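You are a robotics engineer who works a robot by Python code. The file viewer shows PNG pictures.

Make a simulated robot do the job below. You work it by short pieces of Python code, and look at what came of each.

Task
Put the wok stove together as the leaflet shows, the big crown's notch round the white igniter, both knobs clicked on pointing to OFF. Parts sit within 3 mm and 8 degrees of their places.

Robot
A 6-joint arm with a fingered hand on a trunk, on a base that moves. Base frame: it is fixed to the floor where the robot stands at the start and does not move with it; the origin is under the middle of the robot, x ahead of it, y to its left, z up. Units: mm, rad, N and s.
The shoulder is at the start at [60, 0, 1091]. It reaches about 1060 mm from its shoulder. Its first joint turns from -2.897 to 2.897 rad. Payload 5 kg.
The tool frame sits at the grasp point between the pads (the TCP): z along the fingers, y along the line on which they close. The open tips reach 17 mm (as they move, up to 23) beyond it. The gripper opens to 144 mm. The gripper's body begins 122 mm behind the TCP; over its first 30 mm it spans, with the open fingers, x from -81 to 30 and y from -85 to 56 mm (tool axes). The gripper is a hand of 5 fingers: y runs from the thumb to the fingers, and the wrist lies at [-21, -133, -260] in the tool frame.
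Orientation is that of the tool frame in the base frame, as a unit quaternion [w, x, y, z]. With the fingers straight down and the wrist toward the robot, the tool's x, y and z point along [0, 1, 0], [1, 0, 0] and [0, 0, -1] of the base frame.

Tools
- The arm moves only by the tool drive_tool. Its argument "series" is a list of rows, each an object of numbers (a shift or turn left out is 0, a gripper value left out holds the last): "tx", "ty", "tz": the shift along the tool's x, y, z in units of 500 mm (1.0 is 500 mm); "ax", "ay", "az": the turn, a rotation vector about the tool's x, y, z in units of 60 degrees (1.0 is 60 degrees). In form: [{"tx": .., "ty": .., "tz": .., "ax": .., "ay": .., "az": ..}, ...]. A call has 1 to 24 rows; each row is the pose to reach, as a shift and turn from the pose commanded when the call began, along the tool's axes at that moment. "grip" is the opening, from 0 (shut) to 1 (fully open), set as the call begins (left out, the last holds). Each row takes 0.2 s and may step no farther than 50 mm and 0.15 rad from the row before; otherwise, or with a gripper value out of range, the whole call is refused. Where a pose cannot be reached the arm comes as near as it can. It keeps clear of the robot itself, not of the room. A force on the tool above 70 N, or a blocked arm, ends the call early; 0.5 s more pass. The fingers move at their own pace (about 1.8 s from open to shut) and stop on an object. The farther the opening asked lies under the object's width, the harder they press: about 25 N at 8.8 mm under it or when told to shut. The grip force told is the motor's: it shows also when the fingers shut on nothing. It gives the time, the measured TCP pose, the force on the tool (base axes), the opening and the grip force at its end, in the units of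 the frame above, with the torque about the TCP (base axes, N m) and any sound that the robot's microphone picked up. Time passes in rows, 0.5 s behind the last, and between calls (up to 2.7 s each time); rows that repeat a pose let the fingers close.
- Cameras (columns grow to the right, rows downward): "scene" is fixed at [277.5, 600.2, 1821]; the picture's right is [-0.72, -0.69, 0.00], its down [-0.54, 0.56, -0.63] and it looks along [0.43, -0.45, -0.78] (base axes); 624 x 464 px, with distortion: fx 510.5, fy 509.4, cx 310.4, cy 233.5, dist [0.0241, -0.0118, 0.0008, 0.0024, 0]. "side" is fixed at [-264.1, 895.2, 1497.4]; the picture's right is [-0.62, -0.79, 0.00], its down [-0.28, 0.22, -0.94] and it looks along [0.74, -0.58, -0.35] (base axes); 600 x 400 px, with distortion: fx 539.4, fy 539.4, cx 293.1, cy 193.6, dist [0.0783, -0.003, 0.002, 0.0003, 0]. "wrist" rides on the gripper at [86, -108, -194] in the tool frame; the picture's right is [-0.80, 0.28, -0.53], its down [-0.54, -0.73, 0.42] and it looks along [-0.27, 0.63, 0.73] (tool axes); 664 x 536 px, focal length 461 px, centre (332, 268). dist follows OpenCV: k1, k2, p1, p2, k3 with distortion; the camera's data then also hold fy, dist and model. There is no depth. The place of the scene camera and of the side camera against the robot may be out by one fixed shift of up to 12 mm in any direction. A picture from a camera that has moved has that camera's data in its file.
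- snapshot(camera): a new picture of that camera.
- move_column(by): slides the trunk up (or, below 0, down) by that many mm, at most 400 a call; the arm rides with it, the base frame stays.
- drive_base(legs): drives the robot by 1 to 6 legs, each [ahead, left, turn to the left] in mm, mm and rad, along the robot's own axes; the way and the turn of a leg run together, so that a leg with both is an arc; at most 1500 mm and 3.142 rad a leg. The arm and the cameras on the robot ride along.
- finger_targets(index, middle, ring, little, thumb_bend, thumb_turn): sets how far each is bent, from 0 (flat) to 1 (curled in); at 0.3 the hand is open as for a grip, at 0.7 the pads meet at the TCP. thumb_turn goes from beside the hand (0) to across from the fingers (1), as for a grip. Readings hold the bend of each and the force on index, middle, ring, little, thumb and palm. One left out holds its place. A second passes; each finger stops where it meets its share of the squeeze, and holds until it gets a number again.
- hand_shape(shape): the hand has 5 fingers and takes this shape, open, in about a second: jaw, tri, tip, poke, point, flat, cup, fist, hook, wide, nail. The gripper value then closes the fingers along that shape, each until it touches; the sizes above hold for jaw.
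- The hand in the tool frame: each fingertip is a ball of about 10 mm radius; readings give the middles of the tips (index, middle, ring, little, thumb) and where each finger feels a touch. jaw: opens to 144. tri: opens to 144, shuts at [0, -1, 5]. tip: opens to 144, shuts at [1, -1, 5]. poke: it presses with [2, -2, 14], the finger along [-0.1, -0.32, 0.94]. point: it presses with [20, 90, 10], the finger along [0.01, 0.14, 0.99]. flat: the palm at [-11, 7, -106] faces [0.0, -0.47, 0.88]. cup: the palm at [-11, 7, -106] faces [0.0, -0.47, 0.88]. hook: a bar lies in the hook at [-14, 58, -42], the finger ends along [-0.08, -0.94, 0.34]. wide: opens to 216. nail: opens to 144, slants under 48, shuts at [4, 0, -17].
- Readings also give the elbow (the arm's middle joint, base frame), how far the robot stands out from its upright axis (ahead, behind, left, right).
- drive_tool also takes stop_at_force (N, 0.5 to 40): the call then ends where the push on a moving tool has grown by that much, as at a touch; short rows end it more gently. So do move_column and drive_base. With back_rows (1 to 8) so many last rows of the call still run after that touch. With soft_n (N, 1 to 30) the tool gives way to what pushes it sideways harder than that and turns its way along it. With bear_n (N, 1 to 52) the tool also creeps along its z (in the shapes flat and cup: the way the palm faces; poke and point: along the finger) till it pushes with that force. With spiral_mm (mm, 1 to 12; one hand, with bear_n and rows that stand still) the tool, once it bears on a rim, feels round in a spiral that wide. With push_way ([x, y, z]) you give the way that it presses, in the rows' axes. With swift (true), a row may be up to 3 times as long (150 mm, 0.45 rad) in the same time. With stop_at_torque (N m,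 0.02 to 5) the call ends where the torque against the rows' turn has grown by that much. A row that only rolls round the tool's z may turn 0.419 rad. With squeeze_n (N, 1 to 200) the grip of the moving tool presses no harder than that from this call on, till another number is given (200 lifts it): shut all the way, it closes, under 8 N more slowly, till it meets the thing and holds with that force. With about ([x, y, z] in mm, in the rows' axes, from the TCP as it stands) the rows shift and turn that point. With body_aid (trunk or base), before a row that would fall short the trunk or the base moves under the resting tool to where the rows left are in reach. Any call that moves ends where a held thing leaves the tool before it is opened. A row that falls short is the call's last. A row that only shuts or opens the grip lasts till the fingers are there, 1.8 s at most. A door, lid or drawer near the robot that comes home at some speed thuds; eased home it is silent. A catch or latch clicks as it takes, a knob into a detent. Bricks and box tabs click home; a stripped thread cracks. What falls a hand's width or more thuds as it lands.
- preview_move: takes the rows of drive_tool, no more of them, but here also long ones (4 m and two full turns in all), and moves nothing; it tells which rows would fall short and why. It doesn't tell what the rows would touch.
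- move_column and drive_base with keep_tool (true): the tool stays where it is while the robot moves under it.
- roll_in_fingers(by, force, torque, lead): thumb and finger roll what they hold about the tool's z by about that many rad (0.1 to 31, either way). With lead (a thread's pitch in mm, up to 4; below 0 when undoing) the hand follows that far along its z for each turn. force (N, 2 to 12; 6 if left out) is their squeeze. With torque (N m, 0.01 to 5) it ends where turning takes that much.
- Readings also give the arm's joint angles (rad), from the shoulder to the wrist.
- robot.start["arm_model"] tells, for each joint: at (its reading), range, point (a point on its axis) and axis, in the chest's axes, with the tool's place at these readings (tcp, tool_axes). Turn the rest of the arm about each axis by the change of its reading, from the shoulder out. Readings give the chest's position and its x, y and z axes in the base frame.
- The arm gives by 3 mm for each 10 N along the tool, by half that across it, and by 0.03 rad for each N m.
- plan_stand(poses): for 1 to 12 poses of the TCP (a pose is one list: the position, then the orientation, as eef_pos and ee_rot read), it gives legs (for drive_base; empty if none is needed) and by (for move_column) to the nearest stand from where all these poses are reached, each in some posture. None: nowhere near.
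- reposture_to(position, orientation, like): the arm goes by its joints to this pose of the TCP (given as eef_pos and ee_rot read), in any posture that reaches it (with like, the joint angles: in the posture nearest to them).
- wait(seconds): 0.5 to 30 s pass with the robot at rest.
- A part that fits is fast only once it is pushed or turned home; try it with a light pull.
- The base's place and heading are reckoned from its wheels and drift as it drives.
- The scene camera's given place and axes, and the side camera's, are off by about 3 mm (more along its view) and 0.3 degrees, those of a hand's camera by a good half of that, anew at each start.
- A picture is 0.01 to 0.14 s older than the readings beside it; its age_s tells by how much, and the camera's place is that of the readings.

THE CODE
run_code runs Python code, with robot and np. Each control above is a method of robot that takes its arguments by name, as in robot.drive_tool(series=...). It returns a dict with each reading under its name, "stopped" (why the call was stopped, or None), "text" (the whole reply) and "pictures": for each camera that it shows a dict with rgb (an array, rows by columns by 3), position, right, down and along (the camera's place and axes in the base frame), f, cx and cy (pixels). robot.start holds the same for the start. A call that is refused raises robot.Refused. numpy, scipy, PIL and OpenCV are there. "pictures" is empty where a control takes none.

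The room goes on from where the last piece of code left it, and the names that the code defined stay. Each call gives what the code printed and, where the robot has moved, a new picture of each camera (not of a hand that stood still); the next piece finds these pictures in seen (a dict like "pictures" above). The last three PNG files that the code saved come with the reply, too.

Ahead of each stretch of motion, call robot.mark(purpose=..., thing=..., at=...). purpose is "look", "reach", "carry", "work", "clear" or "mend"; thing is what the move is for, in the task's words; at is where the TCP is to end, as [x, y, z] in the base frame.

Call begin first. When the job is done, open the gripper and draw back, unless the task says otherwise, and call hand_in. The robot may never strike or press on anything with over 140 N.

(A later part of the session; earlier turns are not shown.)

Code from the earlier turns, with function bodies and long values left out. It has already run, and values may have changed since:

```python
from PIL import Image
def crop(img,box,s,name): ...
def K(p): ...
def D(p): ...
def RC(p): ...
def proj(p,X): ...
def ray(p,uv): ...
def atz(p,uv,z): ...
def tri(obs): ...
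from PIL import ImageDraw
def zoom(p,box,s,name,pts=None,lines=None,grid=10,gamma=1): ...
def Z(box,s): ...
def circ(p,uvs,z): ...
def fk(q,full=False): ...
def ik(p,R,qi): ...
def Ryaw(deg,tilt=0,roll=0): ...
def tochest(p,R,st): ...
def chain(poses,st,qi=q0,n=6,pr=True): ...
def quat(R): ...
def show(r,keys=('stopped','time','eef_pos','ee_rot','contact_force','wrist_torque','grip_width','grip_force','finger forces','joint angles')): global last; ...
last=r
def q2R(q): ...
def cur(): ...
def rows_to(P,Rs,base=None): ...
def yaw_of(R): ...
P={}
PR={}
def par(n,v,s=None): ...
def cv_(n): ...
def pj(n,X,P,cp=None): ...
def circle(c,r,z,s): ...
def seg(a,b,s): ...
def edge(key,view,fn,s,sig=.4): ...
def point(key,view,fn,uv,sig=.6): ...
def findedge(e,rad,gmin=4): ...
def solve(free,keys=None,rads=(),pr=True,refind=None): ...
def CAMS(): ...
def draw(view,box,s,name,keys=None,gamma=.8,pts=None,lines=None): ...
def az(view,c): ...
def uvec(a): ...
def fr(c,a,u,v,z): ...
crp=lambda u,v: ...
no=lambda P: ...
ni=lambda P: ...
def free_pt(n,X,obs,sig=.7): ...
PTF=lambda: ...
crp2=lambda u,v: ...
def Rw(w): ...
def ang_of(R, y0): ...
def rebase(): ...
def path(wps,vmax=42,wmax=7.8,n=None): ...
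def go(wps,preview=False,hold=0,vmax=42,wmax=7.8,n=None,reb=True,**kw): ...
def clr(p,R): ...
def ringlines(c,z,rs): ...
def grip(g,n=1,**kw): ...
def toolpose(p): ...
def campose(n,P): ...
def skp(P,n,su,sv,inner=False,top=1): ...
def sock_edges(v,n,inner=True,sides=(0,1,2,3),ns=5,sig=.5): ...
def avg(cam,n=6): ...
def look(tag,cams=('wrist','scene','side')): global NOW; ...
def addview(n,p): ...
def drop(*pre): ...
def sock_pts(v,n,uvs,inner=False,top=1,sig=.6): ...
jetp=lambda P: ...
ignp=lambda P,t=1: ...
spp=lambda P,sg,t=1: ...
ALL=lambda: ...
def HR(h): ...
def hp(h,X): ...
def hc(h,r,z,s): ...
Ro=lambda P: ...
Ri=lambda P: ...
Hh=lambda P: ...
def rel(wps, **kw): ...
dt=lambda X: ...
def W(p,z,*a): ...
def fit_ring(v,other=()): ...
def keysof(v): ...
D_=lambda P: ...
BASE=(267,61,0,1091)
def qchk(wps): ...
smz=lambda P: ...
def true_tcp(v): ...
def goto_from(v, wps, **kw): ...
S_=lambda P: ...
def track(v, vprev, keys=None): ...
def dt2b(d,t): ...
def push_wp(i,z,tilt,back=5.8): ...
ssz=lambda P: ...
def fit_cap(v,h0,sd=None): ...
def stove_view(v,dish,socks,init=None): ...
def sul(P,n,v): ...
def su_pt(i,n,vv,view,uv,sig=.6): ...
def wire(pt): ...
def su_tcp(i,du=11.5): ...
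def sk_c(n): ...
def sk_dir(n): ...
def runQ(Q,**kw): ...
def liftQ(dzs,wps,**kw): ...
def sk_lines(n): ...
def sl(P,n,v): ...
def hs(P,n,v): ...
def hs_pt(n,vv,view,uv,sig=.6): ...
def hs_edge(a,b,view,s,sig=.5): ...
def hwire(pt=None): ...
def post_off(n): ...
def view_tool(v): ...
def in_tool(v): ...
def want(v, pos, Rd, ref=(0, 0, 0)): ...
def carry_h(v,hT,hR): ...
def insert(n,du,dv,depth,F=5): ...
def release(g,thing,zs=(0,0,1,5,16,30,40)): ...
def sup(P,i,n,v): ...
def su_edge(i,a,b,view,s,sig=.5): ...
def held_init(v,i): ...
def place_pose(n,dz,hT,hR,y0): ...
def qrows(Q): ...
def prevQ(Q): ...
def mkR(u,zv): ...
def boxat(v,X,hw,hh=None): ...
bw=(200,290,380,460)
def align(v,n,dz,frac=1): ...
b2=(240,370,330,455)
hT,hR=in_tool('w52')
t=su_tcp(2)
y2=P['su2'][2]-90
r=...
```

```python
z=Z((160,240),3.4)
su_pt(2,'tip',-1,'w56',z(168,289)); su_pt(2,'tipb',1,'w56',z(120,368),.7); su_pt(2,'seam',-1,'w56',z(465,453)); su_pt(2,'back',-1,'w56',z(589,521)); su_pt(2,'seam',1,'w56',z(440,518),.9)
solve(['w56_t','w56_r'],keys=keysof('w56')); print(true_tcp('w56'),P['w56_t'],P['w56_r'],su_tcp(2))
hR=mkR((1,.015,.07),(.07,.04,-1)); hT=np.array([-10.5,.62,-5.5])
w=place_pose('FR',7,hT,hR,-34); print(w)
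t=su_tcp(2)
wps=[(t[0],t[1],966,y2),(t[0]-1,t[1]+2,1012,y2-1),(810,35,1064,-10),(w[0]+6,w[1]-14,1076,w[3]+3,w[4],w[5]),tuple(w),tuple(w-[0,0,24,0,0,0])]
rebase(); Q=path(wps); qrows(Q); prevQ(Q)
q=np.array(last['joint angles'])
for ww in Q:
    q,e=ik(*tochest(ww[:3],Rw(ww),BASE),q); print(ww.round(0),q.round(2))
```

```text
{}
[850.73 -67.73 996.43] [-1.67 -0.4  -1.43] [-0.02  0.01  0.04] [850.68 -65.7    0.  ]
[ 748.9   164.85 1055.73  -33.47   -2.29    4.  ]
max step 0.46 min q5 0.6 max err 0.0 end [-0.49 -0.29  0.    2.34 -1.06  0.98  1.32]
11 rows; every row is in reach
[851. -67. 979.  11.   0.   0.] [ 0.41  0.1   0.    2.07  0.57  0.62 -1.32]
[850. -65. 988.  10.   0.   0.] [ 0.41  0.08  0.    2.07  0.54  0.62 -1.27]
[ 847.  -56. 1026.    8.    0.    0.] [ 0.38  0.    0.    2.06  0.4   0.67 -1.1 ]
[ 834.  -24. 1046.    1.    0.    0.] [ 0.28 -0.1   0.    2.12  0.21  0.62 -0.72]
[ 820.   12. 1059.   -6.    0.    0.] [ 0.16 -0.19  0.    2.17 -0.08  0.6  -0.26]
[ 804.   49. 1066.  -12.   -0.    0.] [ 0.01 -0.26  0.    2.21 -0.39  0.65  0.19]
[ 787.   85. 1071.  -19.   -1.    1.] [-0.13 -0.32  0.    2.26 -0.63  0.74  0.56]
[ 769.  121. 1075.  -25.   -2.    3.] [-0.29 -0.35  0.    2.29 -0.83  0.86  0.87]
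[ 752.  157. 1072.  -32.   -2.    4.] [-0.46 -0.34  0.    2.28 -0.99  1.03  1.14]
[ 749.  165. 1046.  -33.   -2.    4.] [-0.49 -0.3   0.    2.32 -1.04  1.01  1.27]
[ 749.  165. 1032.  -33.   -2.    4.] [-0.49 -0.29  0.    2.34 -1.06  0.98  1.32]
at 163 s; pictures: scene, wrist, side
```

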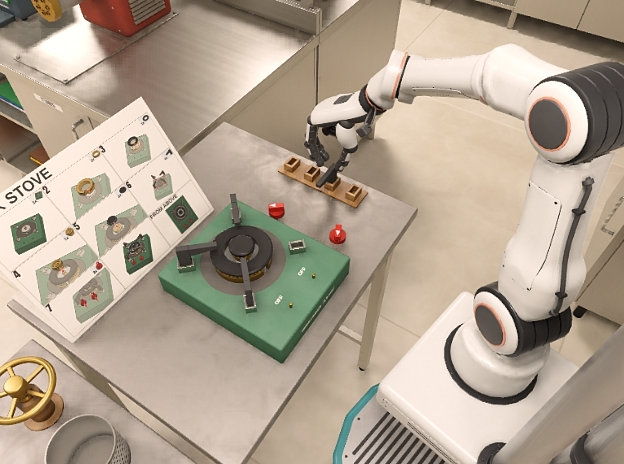

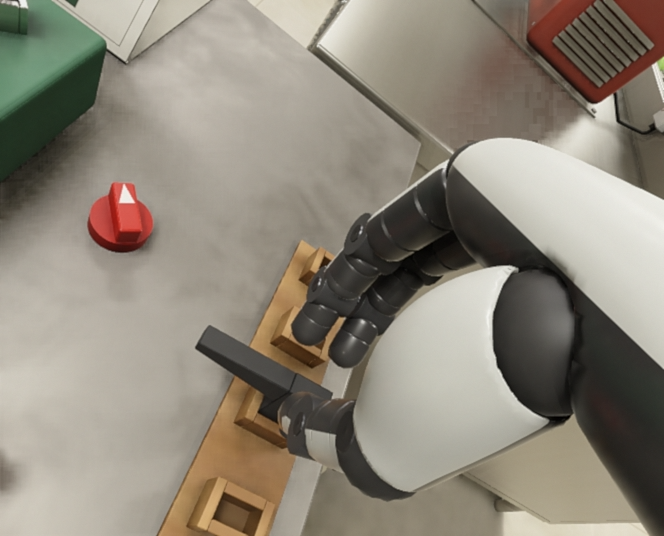

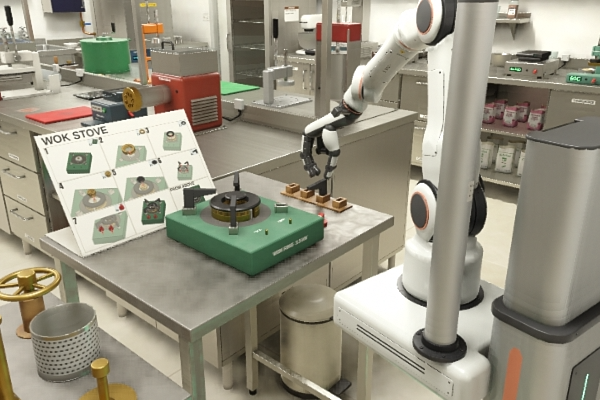

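```python
r=goto_from('w56',[W(su_tcp(2)+[0,0,0],965.5,y2)],vmax=12,stop_at_force=8)
look(57,('wrist',))
if not r['stopped']:
    r=grip(0.0,n=6,squeeze_n=20)
    look(58,('wrist',))
    zoom(cv_('w58'),(200,270,400,470),5,'b.png',gamma=.55)
```

```text
stopped: None | time: 165.0 | eef_pos: [850.6, -65.8, 967.4] | ee_rot: [0.0, 0.64, 0.768, -0.002] | contact_force: [0.4, 1.3, 0.3] | wrist_torque: [0.02, 0.03, 0.03] | grip_width: 24.8 | grip_force: 0.1 | finger forces: [0.1, 0.0, 0.0, 0.0, 0.1, 0.0] | joint angles: [0.407, 0.106, 0.0, 2.094, 0.604, 0.583, -1.326]
    ["joints allow a turn about the tool's z of: [0.175, -1.571]"]
   err [ 0.04 -0.43 -0.77] [-0.18  0.15 -0.13]
w57 [849.17 -63.51 967.82] [10.36  0.22 -0.15] 1
stopped: None | time: 167.3 | eef_pos: [850.8, -65.8, 967.3] | ee_rot: [0.001, 0.641, 0.768, -0.002] | contact_force: [0.8, 0.6, 0.4] | wrist_torque: [0.0, 0.0, 0.02] | grip_width: 8.0 | grip_force: 20.0 | finger forces: [8.3, 9.0, 0.0, 0.0, 17.1, 0.1] | joint angles: [0.407, 0.106, 0.0, 2.096, 0.607, 0.583, -1.33]
    ['mean force: [0.37, 0.01, 0.13]', 'touch: [[12.8, 5.5, 6.1], [-11.7, 6.3, 5.4], -, -, [-0.4, -6.0, 4.1]]', "joints allow a turn about the tool's z of: [0.175, -1.571]"]
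    [[12.7, 13.9, 5.0], [-11.8, 14.4, 5.1], [-35.9, -8.1, -92.5], [-52.1, -8.6, -99.9], [-0.2, -14.0, 4.2]]
w58 [849.38 -63.55 967.66] [10.35  0.15 -0.16] 1
at 167 s; pictures: scene, wrist, side, b.png
```

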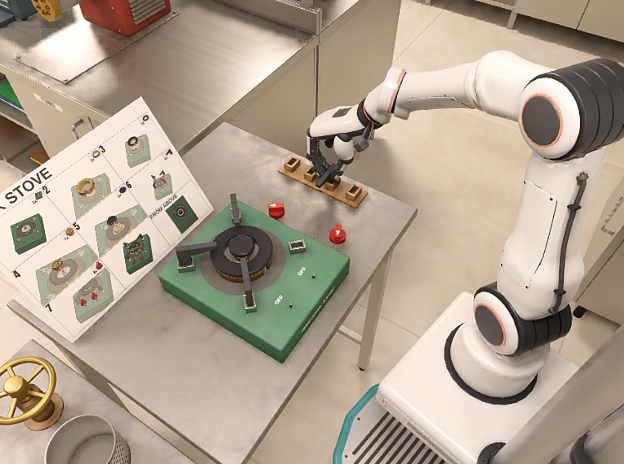

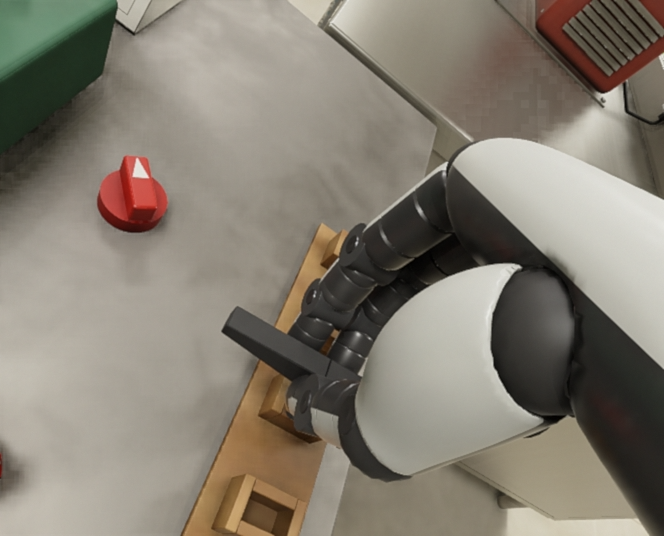

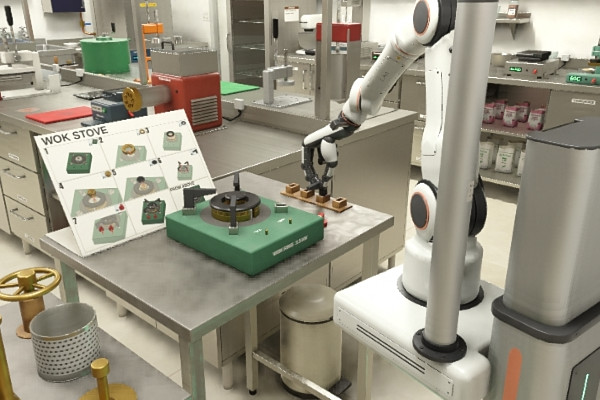

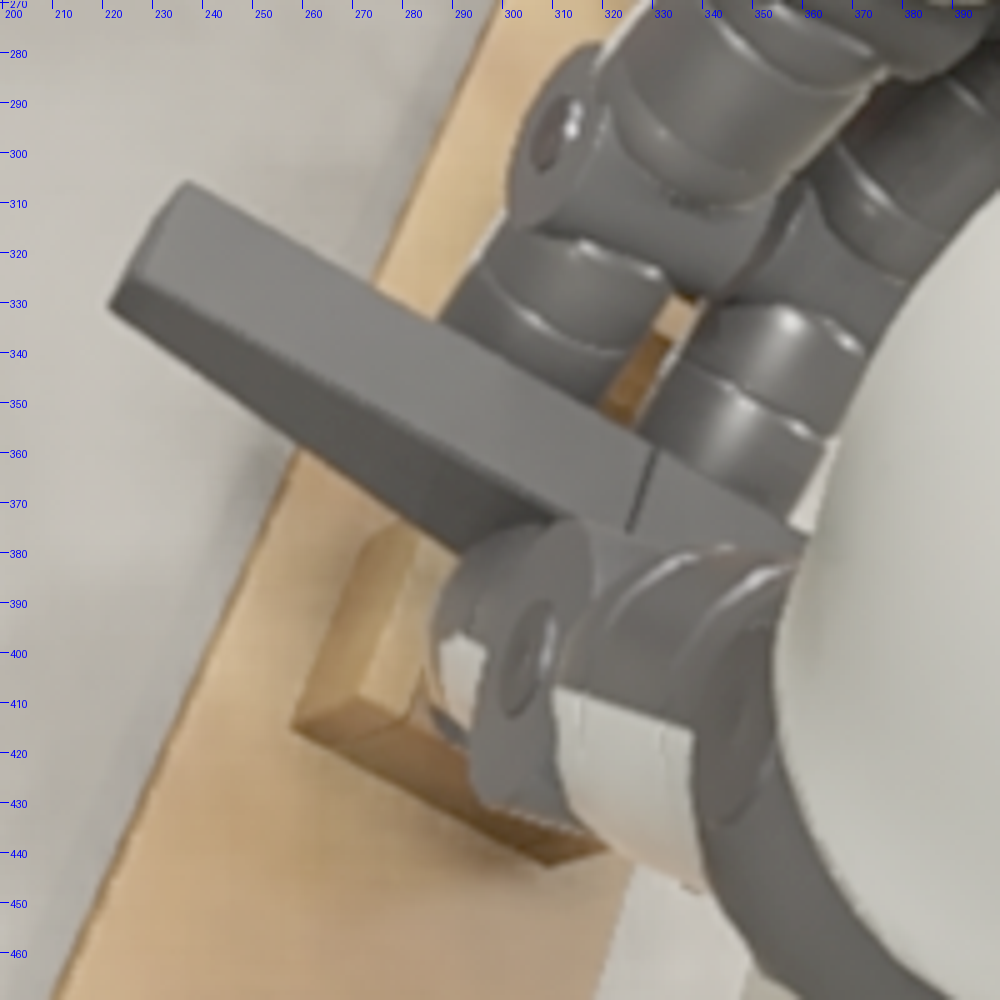

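```python
hT=np.array([-12.5,.62,-5.5])
w=place_pose('FR',7,hT,hR,-34); c=cur()[0]
wps=[(c[0]-1,c[1]+2,c[2]+48,y2-1),(810,35,1064,-10),(w[0]+6,w[1]-14,1076,w[3]+3,w[4],w[5]),tuple(w)]
Q=liftQ([4,13,27],wps,vmax=28)
Q=np.vstack([Q[:-1],Q[-1]+[0.1,-.2,2.5,.05,0,0],Q[-1]]); print(Q.round(1)); qrows(Q)
robot.mark(purpose='carry',thing='pan support 4',at=[float(w[0]),float(w[1]),1031.])
r=runQ(Q)
look(59)
carry_h('w59',hT,hR); post_off('FR')
bsc=boxat('sc59',sk_c('FR')+[10,8,30],36); bsd=boxat('sd59',sk_c('FR')+[10,8,30],30); print(bsc,bsd)
zoom(cv_('w59'),bw,6,'a.png',gamma=.55); zoom(cv_('sc59'),bsc,12,'b.png',gamma=.6); zoom(cv_('sd59'),bsd,14,'c.png',gamma=.6)
```

```text
[[ 850.8  -65.8  971.3   10.3    0.1   -0.2]
 [ 850.8  -65.8  980.3   10.3    0.1   -0.2]
 [ 850.8  -65.8  994.3   10.3    0.1   -0.2]
 [ 850.4  -65.  1007.4   10.     0.    -0.1]
 [ 846.9  -57.  1027.2    7.8    0.     0. ]
 [ 838.9  -36.7 1041.5    3.6    0.     0. ]
 [ 830.   -14.1 1051.1   -0.8    0.     0. ]
 [ 820.7    9.3 1058.3   -5.2    0.     0. ]
 [ 810.9   32.9 1063.6   -9.6    0.     0. ]
 [ 800.4   56.6 1067.4  -13.9   -0.2    0.3]
 [ 789.6   80.2 1070.6  -17.9   -0.7    1.2]
 [ 778.5  103.8 1073.1  -21.8   -1.3    2.3]
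 [ 767.4  127.4 1075.   -25.8   -1.9    3.4]
 [ 756.6  151.2 1076.   -30.2   -2.3    4. ]
 [ 751.7  162.6 1064.   -32.6   -2.3    4. ]
 [ 750.1  166.3 1058.4  -33.4   -2.3    4. ]
 [ 750.   166.5 1055.9  -33.5   -2.3    4. ]]
max step 0.3 min q5 0.59 max err 0.0 end [-0.49 -0.31  0.    2.3  -1.03  1.04  1.24]
stopped: None | time: 171.2 | eef_pos: [748.4, 167.3, 1055.9] | ee_rot: [0.0, 0.882, 0.47, 0.039] | contact_force: [-0.4, -0.2, -2.2] | wrist_torque: [0.0, 0.02, 0.0] | grip_width: 8.2 | grip_force: 20.2 | finger forces: [9.1, 8.6, 0.0, 0.1, 17.8, 0.1] | joint angles: [-0.497, -0.312, 0.0, 2.3, -1.033, 1.045, 1.239]
    ['touch: [[12.2, 6.0, 5.9], [-11.9, 5.8, 4.9], -, -, [-0.1, -6.1, 4.5]]', "joints allow a turn about the tool's z of: [3.142, -0.524]"]
   err [-1.6   0.78  0.03] [ 0.05  0.19 -0.34]
w59 [ 749.06  168.3  1056.47] [-33.68  -2.25   3.98] 1
post bottom [742.21 157.39 995.67] off u,v,z 0.92 1.87 7.61 top leans u,v deg [ 0.02 -0.04] yaw err -0.21
(253, 198, 325, 270) (245, 162, 305, 222)
at 171 s; pictures: scene, wrist, side, a.png, b.png, c.png
```

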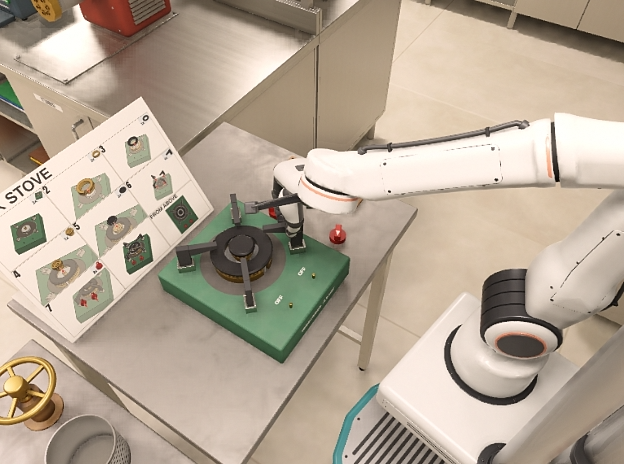

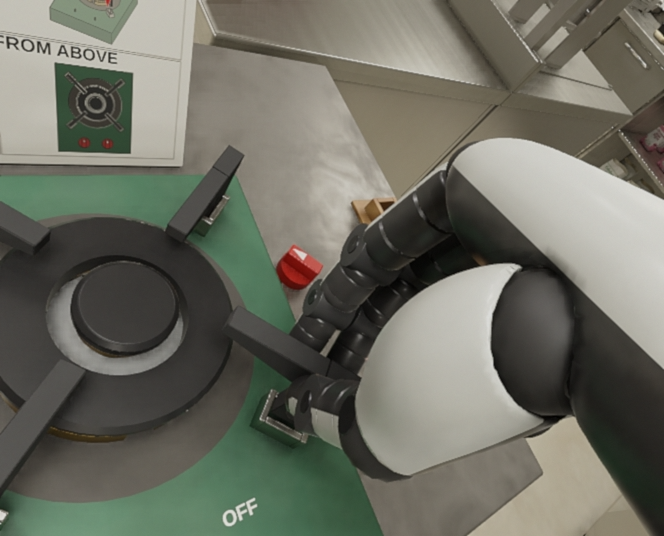

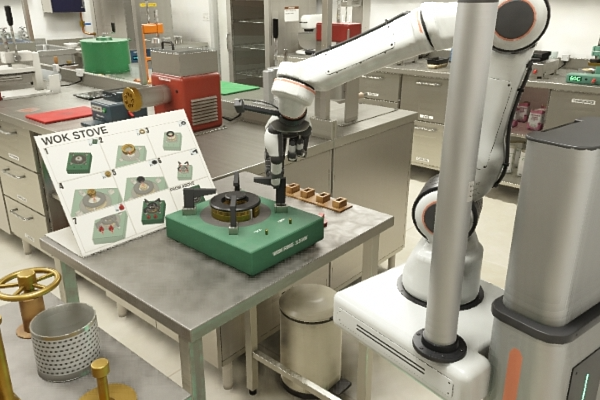

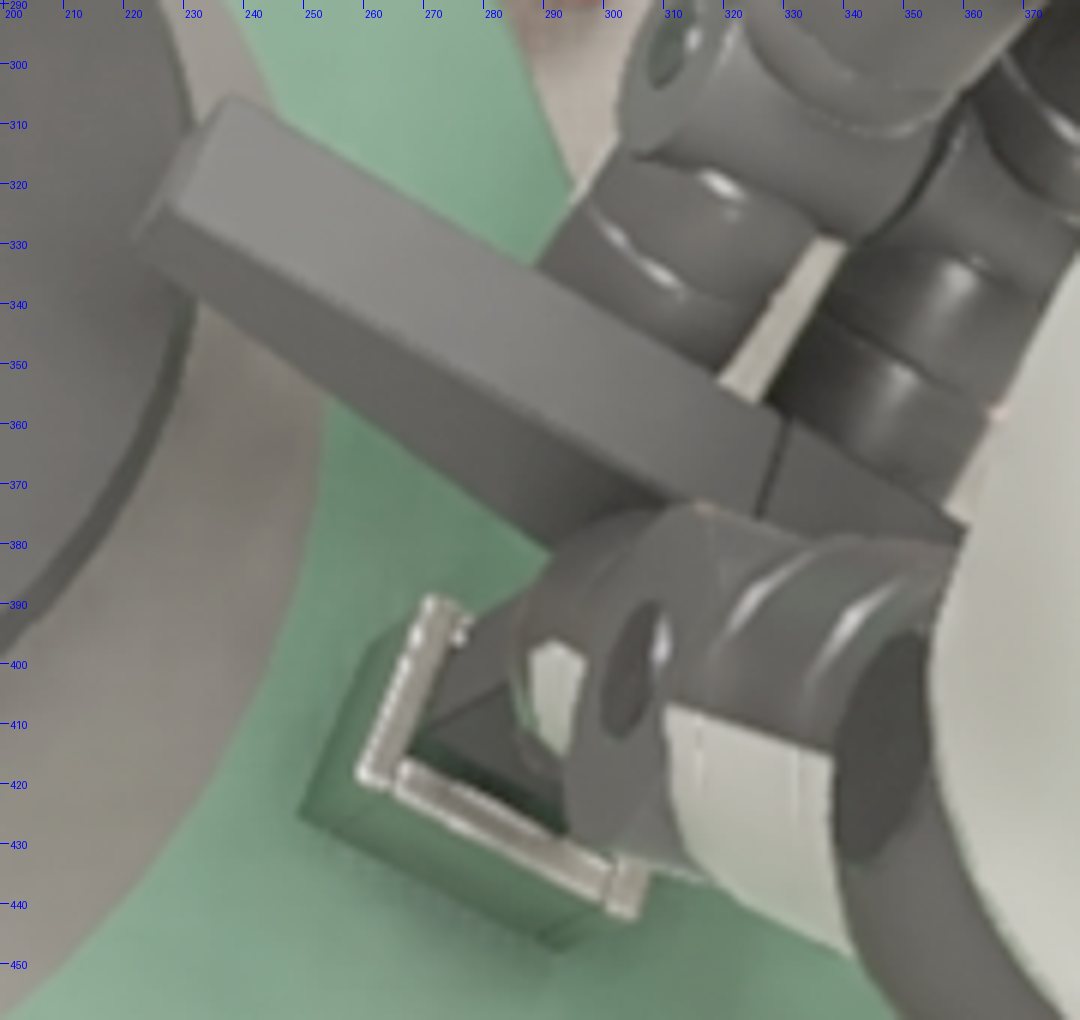

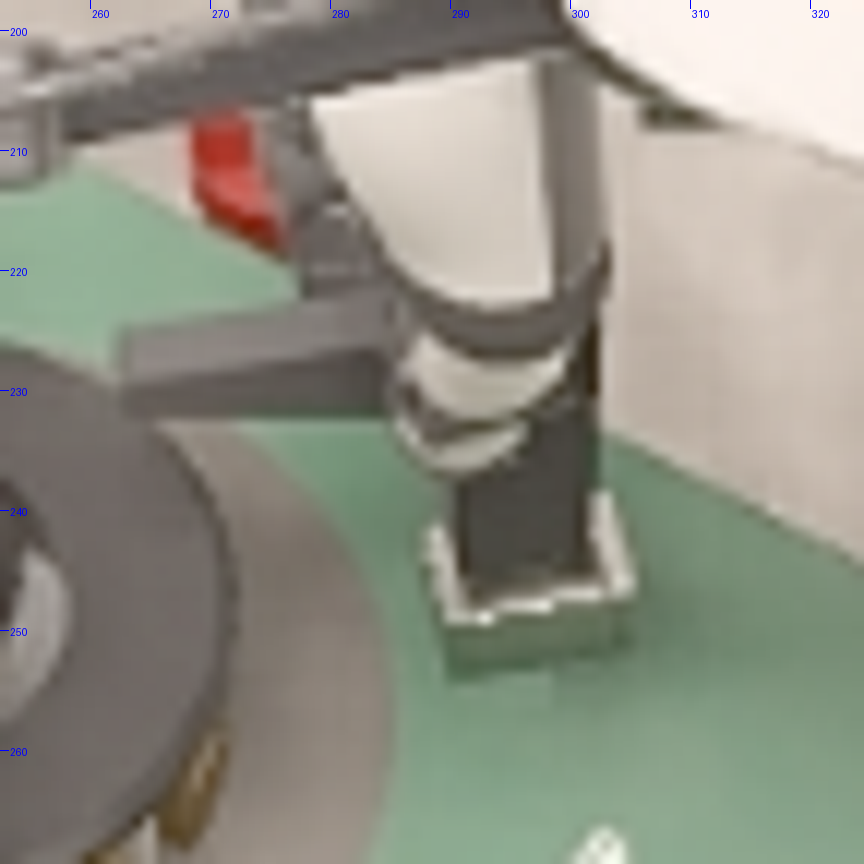

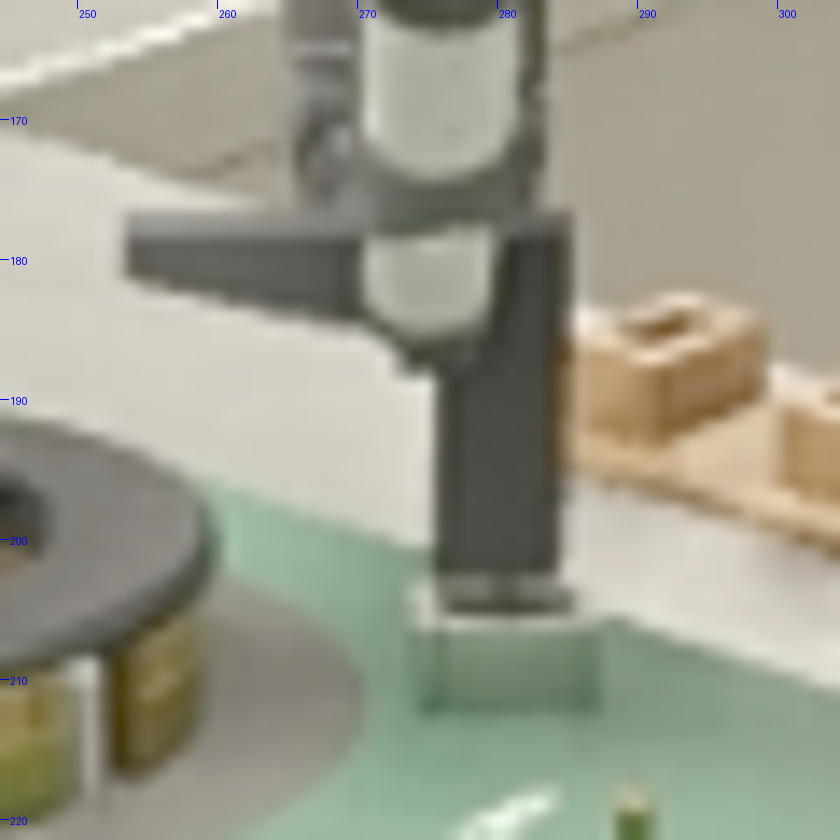

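```python
z=Z(bw[:2],6)
sock_pts('w59','FR',[z(355,774),z(635,921),z(432,592)],sig=.6)
stove_view('w59',np.r_[np.linspace(70,135,12)+90,np.linspace(215,260,5)-90][:12],[])
sock_edges('w59','FR',inner=True,sides=(2,1),ns=4)
solve(['w59_t','w59_r'],keys=keysof('w59'),rads=(1.2,)); print(true_tcp('w59'))
drop('h_'); carry_h('w59',hT,hR); PR['h']=(P['h'].copy(),np.array([2,2,1.5,2,2,2]))
hs_pt('tip',-1,'w59',z(230,93)); hs_pt('tip',1,'w59',z(168,205)); hs_pt('seam',-1,'w59',z(790,418)); hs_pt('fb',1,'w59',z(422,732),.6)
z=Z(bsd[:2],14); hs_pt('fb',1,'sd59',z(437,577),.6); hs_pt('bb',1,'sd59',z(556,575),.6); hs_pt('tip',-1,'sd59',z(128,213),.6); hs_pt('back',-1,'sd59',z(572,212),.6); hs_pt('tipb',1,'sd59',z(123,279),.6)
z=Z(bsc[:2],12); hs_pt('tip',-1,'sc59',z(115,330),.6); hs_pt('tipb',1,'sc59',z(122,417),.6)
solve(['h'],keys=['h_'])
hs_edge(('seam',-1),('tip',-1),'w59',np.linspace(.05,.9,7)); hs_edge(('root',1),('tipb',1),'w59',np.linspace(.25,.8,6)); hs_edge(('seam',1),('tip',1),'w59',np.linspace(.2,.9,6)); hs_edge(('fb',-1),('root',-1),'w59',np.linspace(.1,.3,3)); hs_edge(('fb',1),('bb',1),'w59',np.linspace(.1,.6,4))
hs_edge(('root',1),('fb',1),'sd59',np.linspace(.3,.85,5)); hs_edge(('back',-1),('bb',-1),'sd59',np.linspace(.1,.85,6))
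solve(['h'],keys=['h_'],rads=(1.5,1.2)); hT,hR=in_tool('w59'); post_off('FR')
draw('w59',bw,6,'a.png',keys=[],lines=hwire()+sk_lines('FR'),gamma=.55)
draw('sc59',bsc,12,'b.png',keys=[],lines=hwire()+sk_lines('FR'),gamma=.6)
draw('sd59',bsd,14,'c.png',keys=[],lines=hwire()+sk_lines('FR'),gamma=.6)
```

```text
{}
w59 true [ 748.71  168.34 1056.36] [-0.35  0.04 -0.11]
{'sk_FR21w59': 0.76}
[ 748.57  168.29 1056.82]
h [ 741.79  157.01 1060.96    0.17   -1.37 -304.93] +- [0.39 0.39 0.63 0.39 0.38 0.47]
{}
h [ 741.78  156.96 1060.71    0.19   -1.46 -304.92] +- [0.28 0.31 0.57 0.23 0.21 0.28]
{}
held in tool [-12.9    0.82  -4.77] axes u,z [1.   0.02 0.05] [ 0.05  0.02 -1.  ]
post bottom [743.44 157.18 995.29] off u,v,z 1.44 0.74 7.23 top leans u,v deg [-0.98  1.1 ] yaw err -0.43
at 171 s; pictures: a.png, b.png, c.png
```

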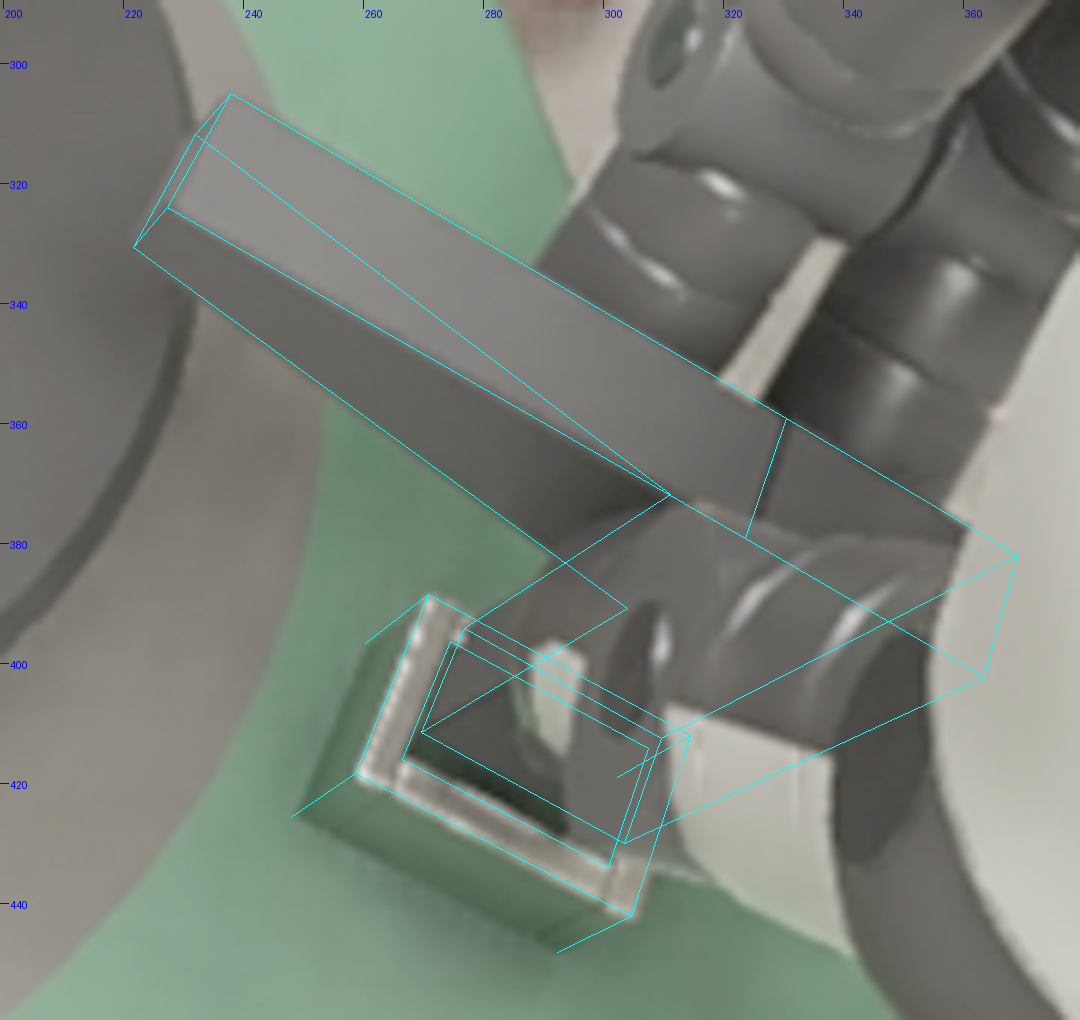

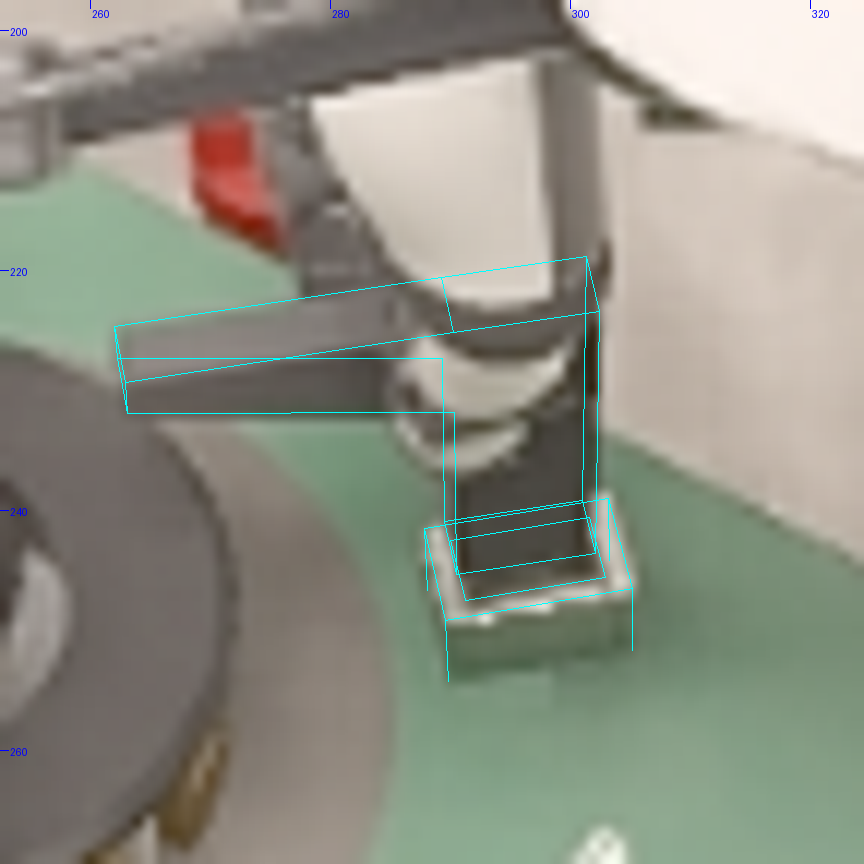

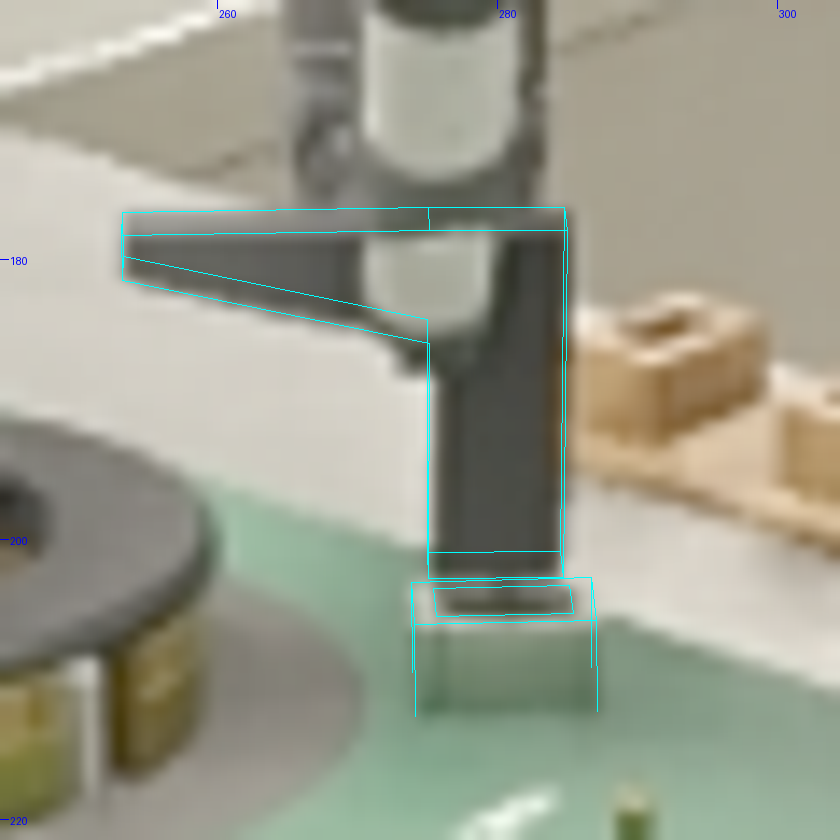

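```python
r=align('w59','FR',2,.8)
look(60)
P['w60_t'][:]=P['w59_t']; P['w60_r'][:]=P['w59_r']
stove_view('w60',np.linspace(70,135,12)+90,[])
sock_edges('w60','FR',inner=True,sides=(2,1),ns=4)
solve(['w60_t','w60_r'],keys=keysof('w60'),rads=(1.5,1.2)); print(true_tcp('w60'))
carry_h('w60',hT,hR); post_off('FR')
draw('w60',b2,11,'a.png',keys=[],lines=hwire()+sk_lines('FR'),gamma=.55); zoom(cv_('w60'),b2,11,'b.png',gamma=.55)
```

```text
[ 0.98 -1.4  -5.37  0.29  0.89 -0.78]
stopped: None | time: 172.6 | eef_pos: [751.0, 165.7, 1051.1] | ee_rot: [-0.004, 0.879, 0.475, 0.034] | contact_force: [0.2, 0.4, -2.4] | wrist_torque: [-0.03, 0.0, 0.0] | grip_width: 8.7 | grip_force: 19.8 | finger forces: [8.3, 9.0, 0.0, 0.0, 17.2, 0.1] | joint angles: [-0.482, -0.3, 0.0, 2.299, -1.016, 1.025, 1.22]
    ['touch: [[12.1, 6.3, 4.7], [-13.2, 6.5, 4.9], -, -, [-0.9, -6.1, 3.6]]', "joints allow a turn about the tool's z of: [3.142, -0.524]"]
   err [ 1.62 -0.2   0.57] [ 0.27 -0.46  0.34]
w60 [ 749.4   167.03 1051.46] [-33.17  -1.42   3.71] 1
{}
w60 true [ 750.77  166.69 1051.51] [ 1.36 -0.34  0.04]
{'sk_FR21w60': 0.74}
[ 750.64  166.68 1052.35]
post bottom [744.73 155.76 990.85] off u,v,z 1.0 -1.13 2.79 top leans u,v deg [-0.72  0.29] yaw err 0.07
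at 173 s; pictures: scene, wrist, side, a.png, b.png
```

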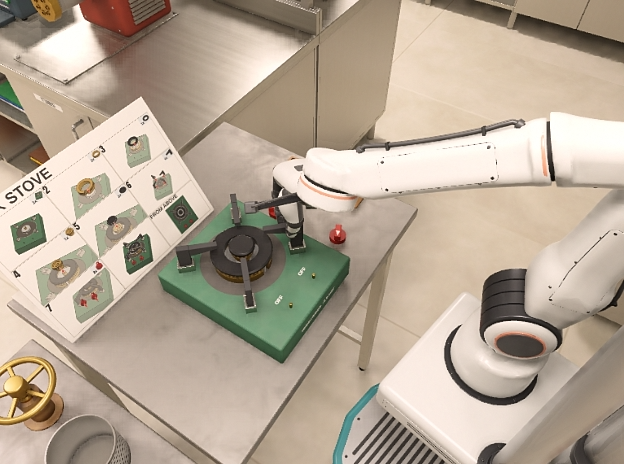

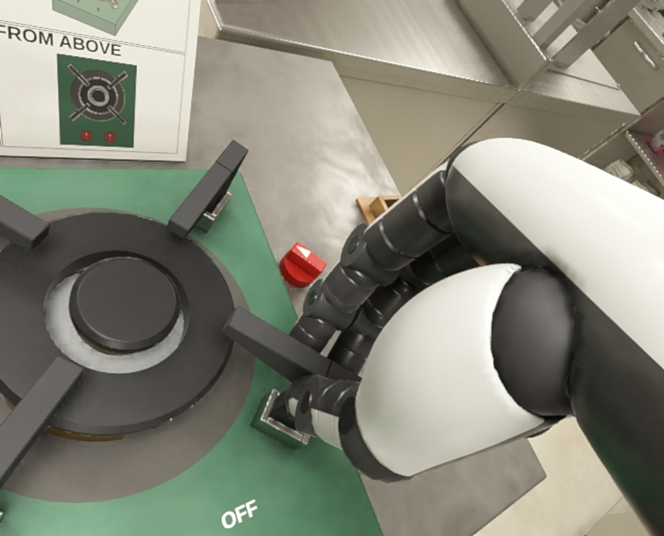

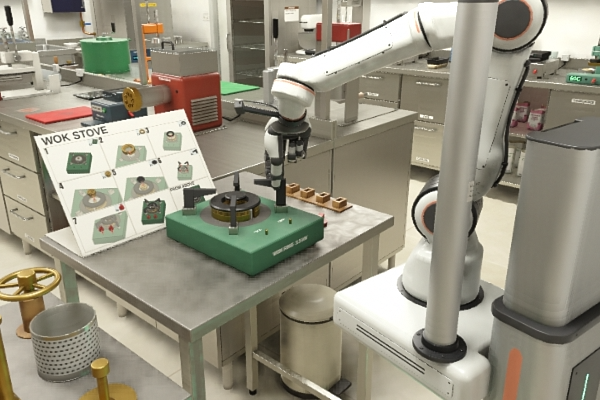

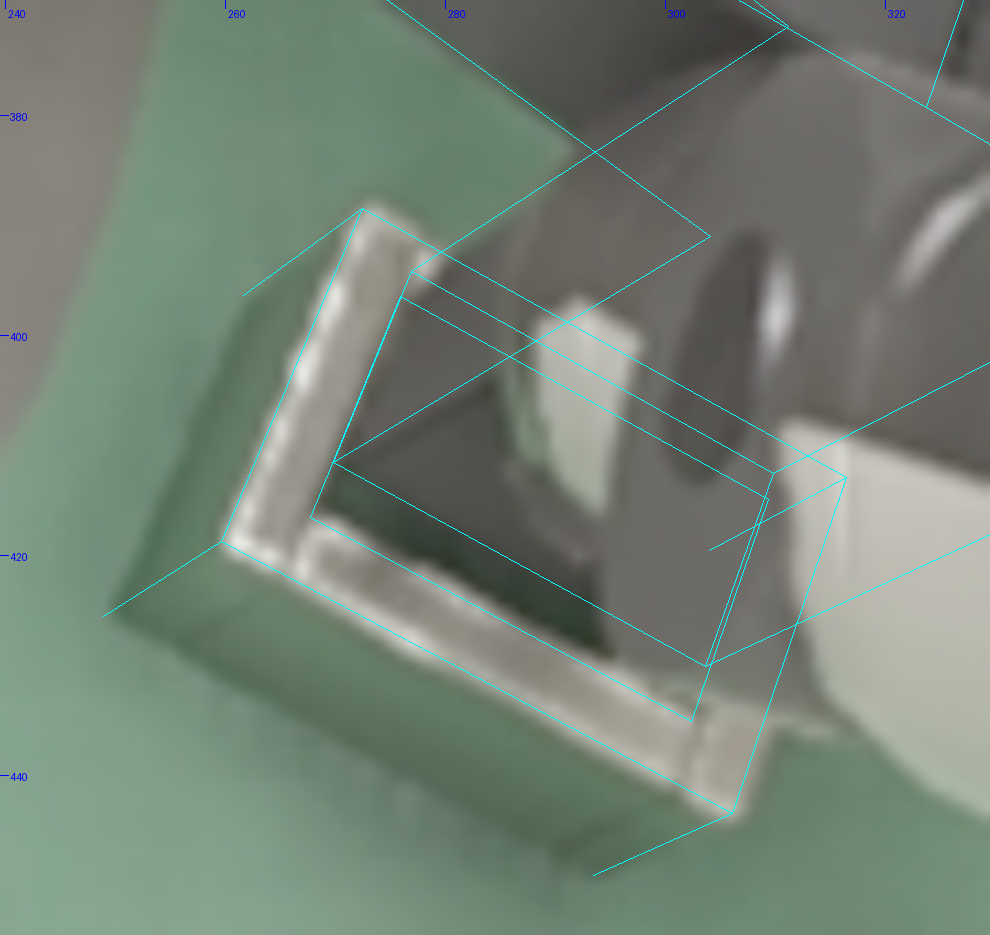

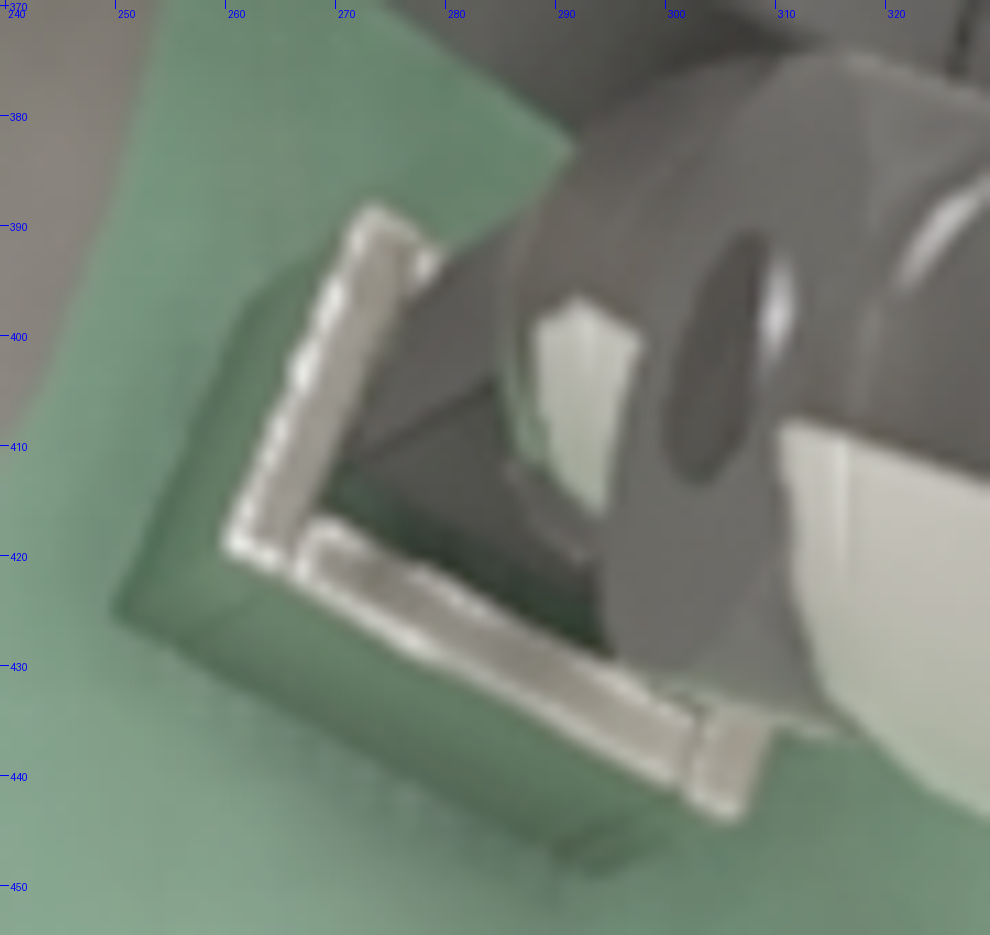

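```python
r=insert('FR',0.9,-1.0,25)
look(61)
P['w61_t'][:]=P['w60_t']; P['w61_r'][:]=P['w60_r']
carry_h('w61',hT,hR); post_off('FR')
zoom(cv_('w61'),bw,5,'a.png',gamma=.55)
```

```text
stopped: stopped in row 8: the force on the tool changed by as much as was asked; the commanded pose now lies on the row's line, as far along as the tool got | time: 174.9 | eef_pos: [748.6, 166.9, 1031.7] | ee_rot: [-0.003, 0.879, 0.475, 0.036] | contact_force: [0.3, -0.1, -0.7] | wrist_torque: [-0.01, 0.03, 0.01] | grip_width: 9.4 | grip_force: 20.0 | finger forces: [8.4, 9.7, 0.0, 0.0, 18.2, 0.1] | joint angles: [-0.485, -0.281, 0.0, 2.334, -1.035, 0.979, 1.286]
    ['touch: [[11.7, 5.8, 5.3], [-12.7, 6.2, 5.1], -, -, [-0.3, -6.5, 4.7]]', "joints allow a turn about the tool's z of: [2.967, -0.524]", "stopped in row 8: the force on the tool changed by as much as was asked; the commanded pose now lies on the row's line, as far along as the tool got"]
went [ -2.4   1.2 -19.4]
w61 [ 747.93  167.36 1032.  ] [-33.11  -1.61   3.59] 1
post bottom [743.37 155.86 971.42] off u,v,z 0.31 0.06 -16.64 top leans u,v deg [-0.6   0.48] yaw err 0.13
at 175 s; pictures: scene, wrist, side, a.png
```

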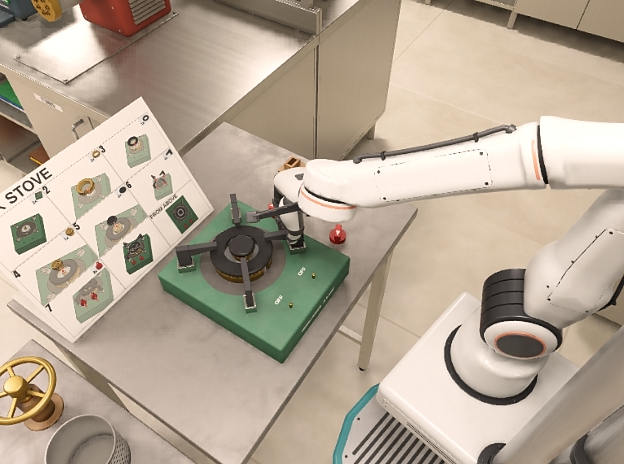

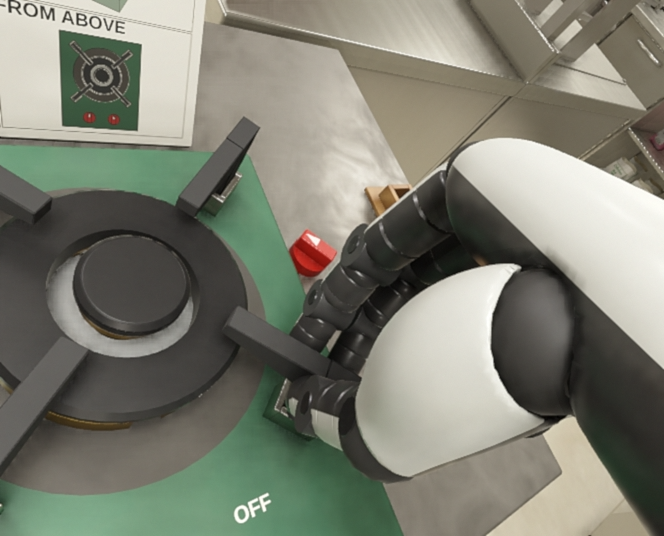

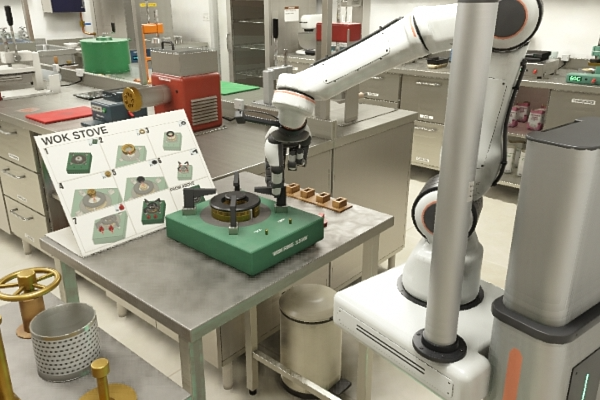

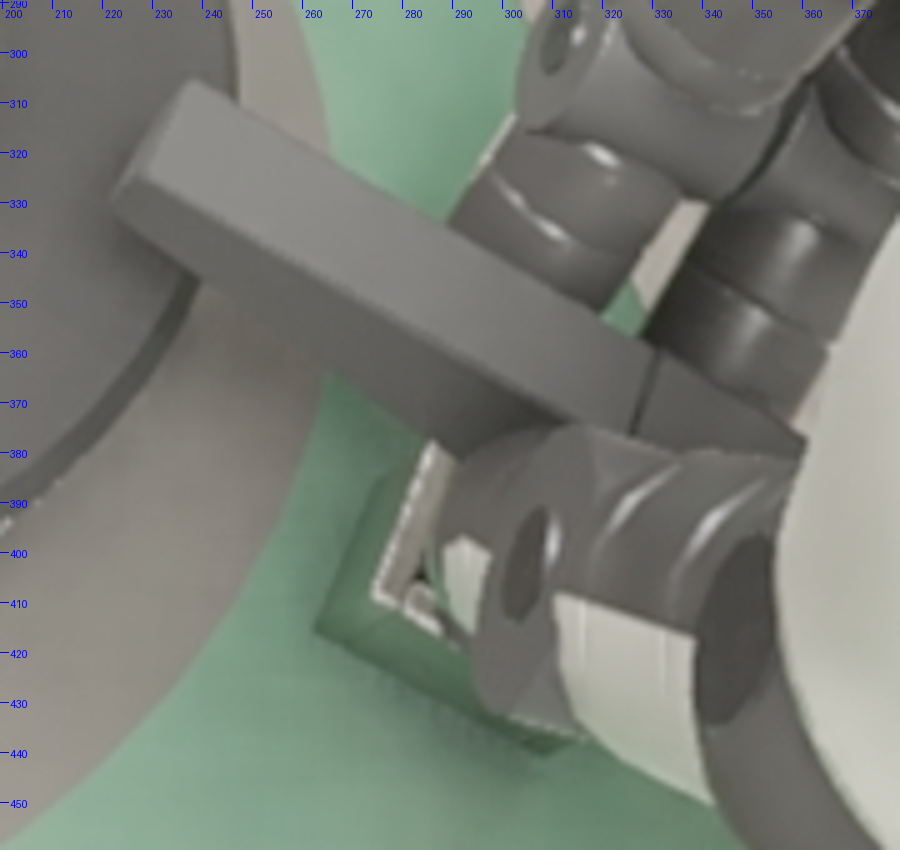

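```python
def tile(items,name,s,hw,cols=3,gamma=.7,lines=None):
    ims=[]
    for v,X in items:
        b=boxat(v,X,hw); im=zoom(cv_(v),b,s,None,grid=10,gamma=gamma,lines=lines); ImageDraw.Draw(im).text((30,30),f'{v} {b[:2]}',fill='black'); ims.append(im); print(v,b)
    w_=ims[0].width; rows=-(-len(ims)//cols); T=Image.new('RGB',(w_*cols,w_*rows))
    for i,im in enumerate(ims): T.paste(im,((i%cols)*w_,(i//cols)*w_))
    T.save(name)
for v in('w50','w51','w57','w58'): pass
KB=np.array([890,75,912.]); KA=np.array([733,34,912.])
tile([('w49',KB),('w51',KB),('w56',KB),('w61',KB)],'a.png',5,55,cols=2)
tile([('w45',KA),('w47',KA),('w31',KA),('w1',KA)],'b.png',6,45,cols=2)
```

```text
w49 (2, 233, 112, 343)
w51 (5, 215, 115, 325)
w56 (62, 163, 172, 273)
w61 (255, 201, 365, 311)
w45 (132, 99, 222, 189)
w47 (133, 83, 223, 173)
w31 (234, 138, 324, 228)
w1 (-113, 257, -23, 347)
at 175 s; pictures: a.png, b.png
```

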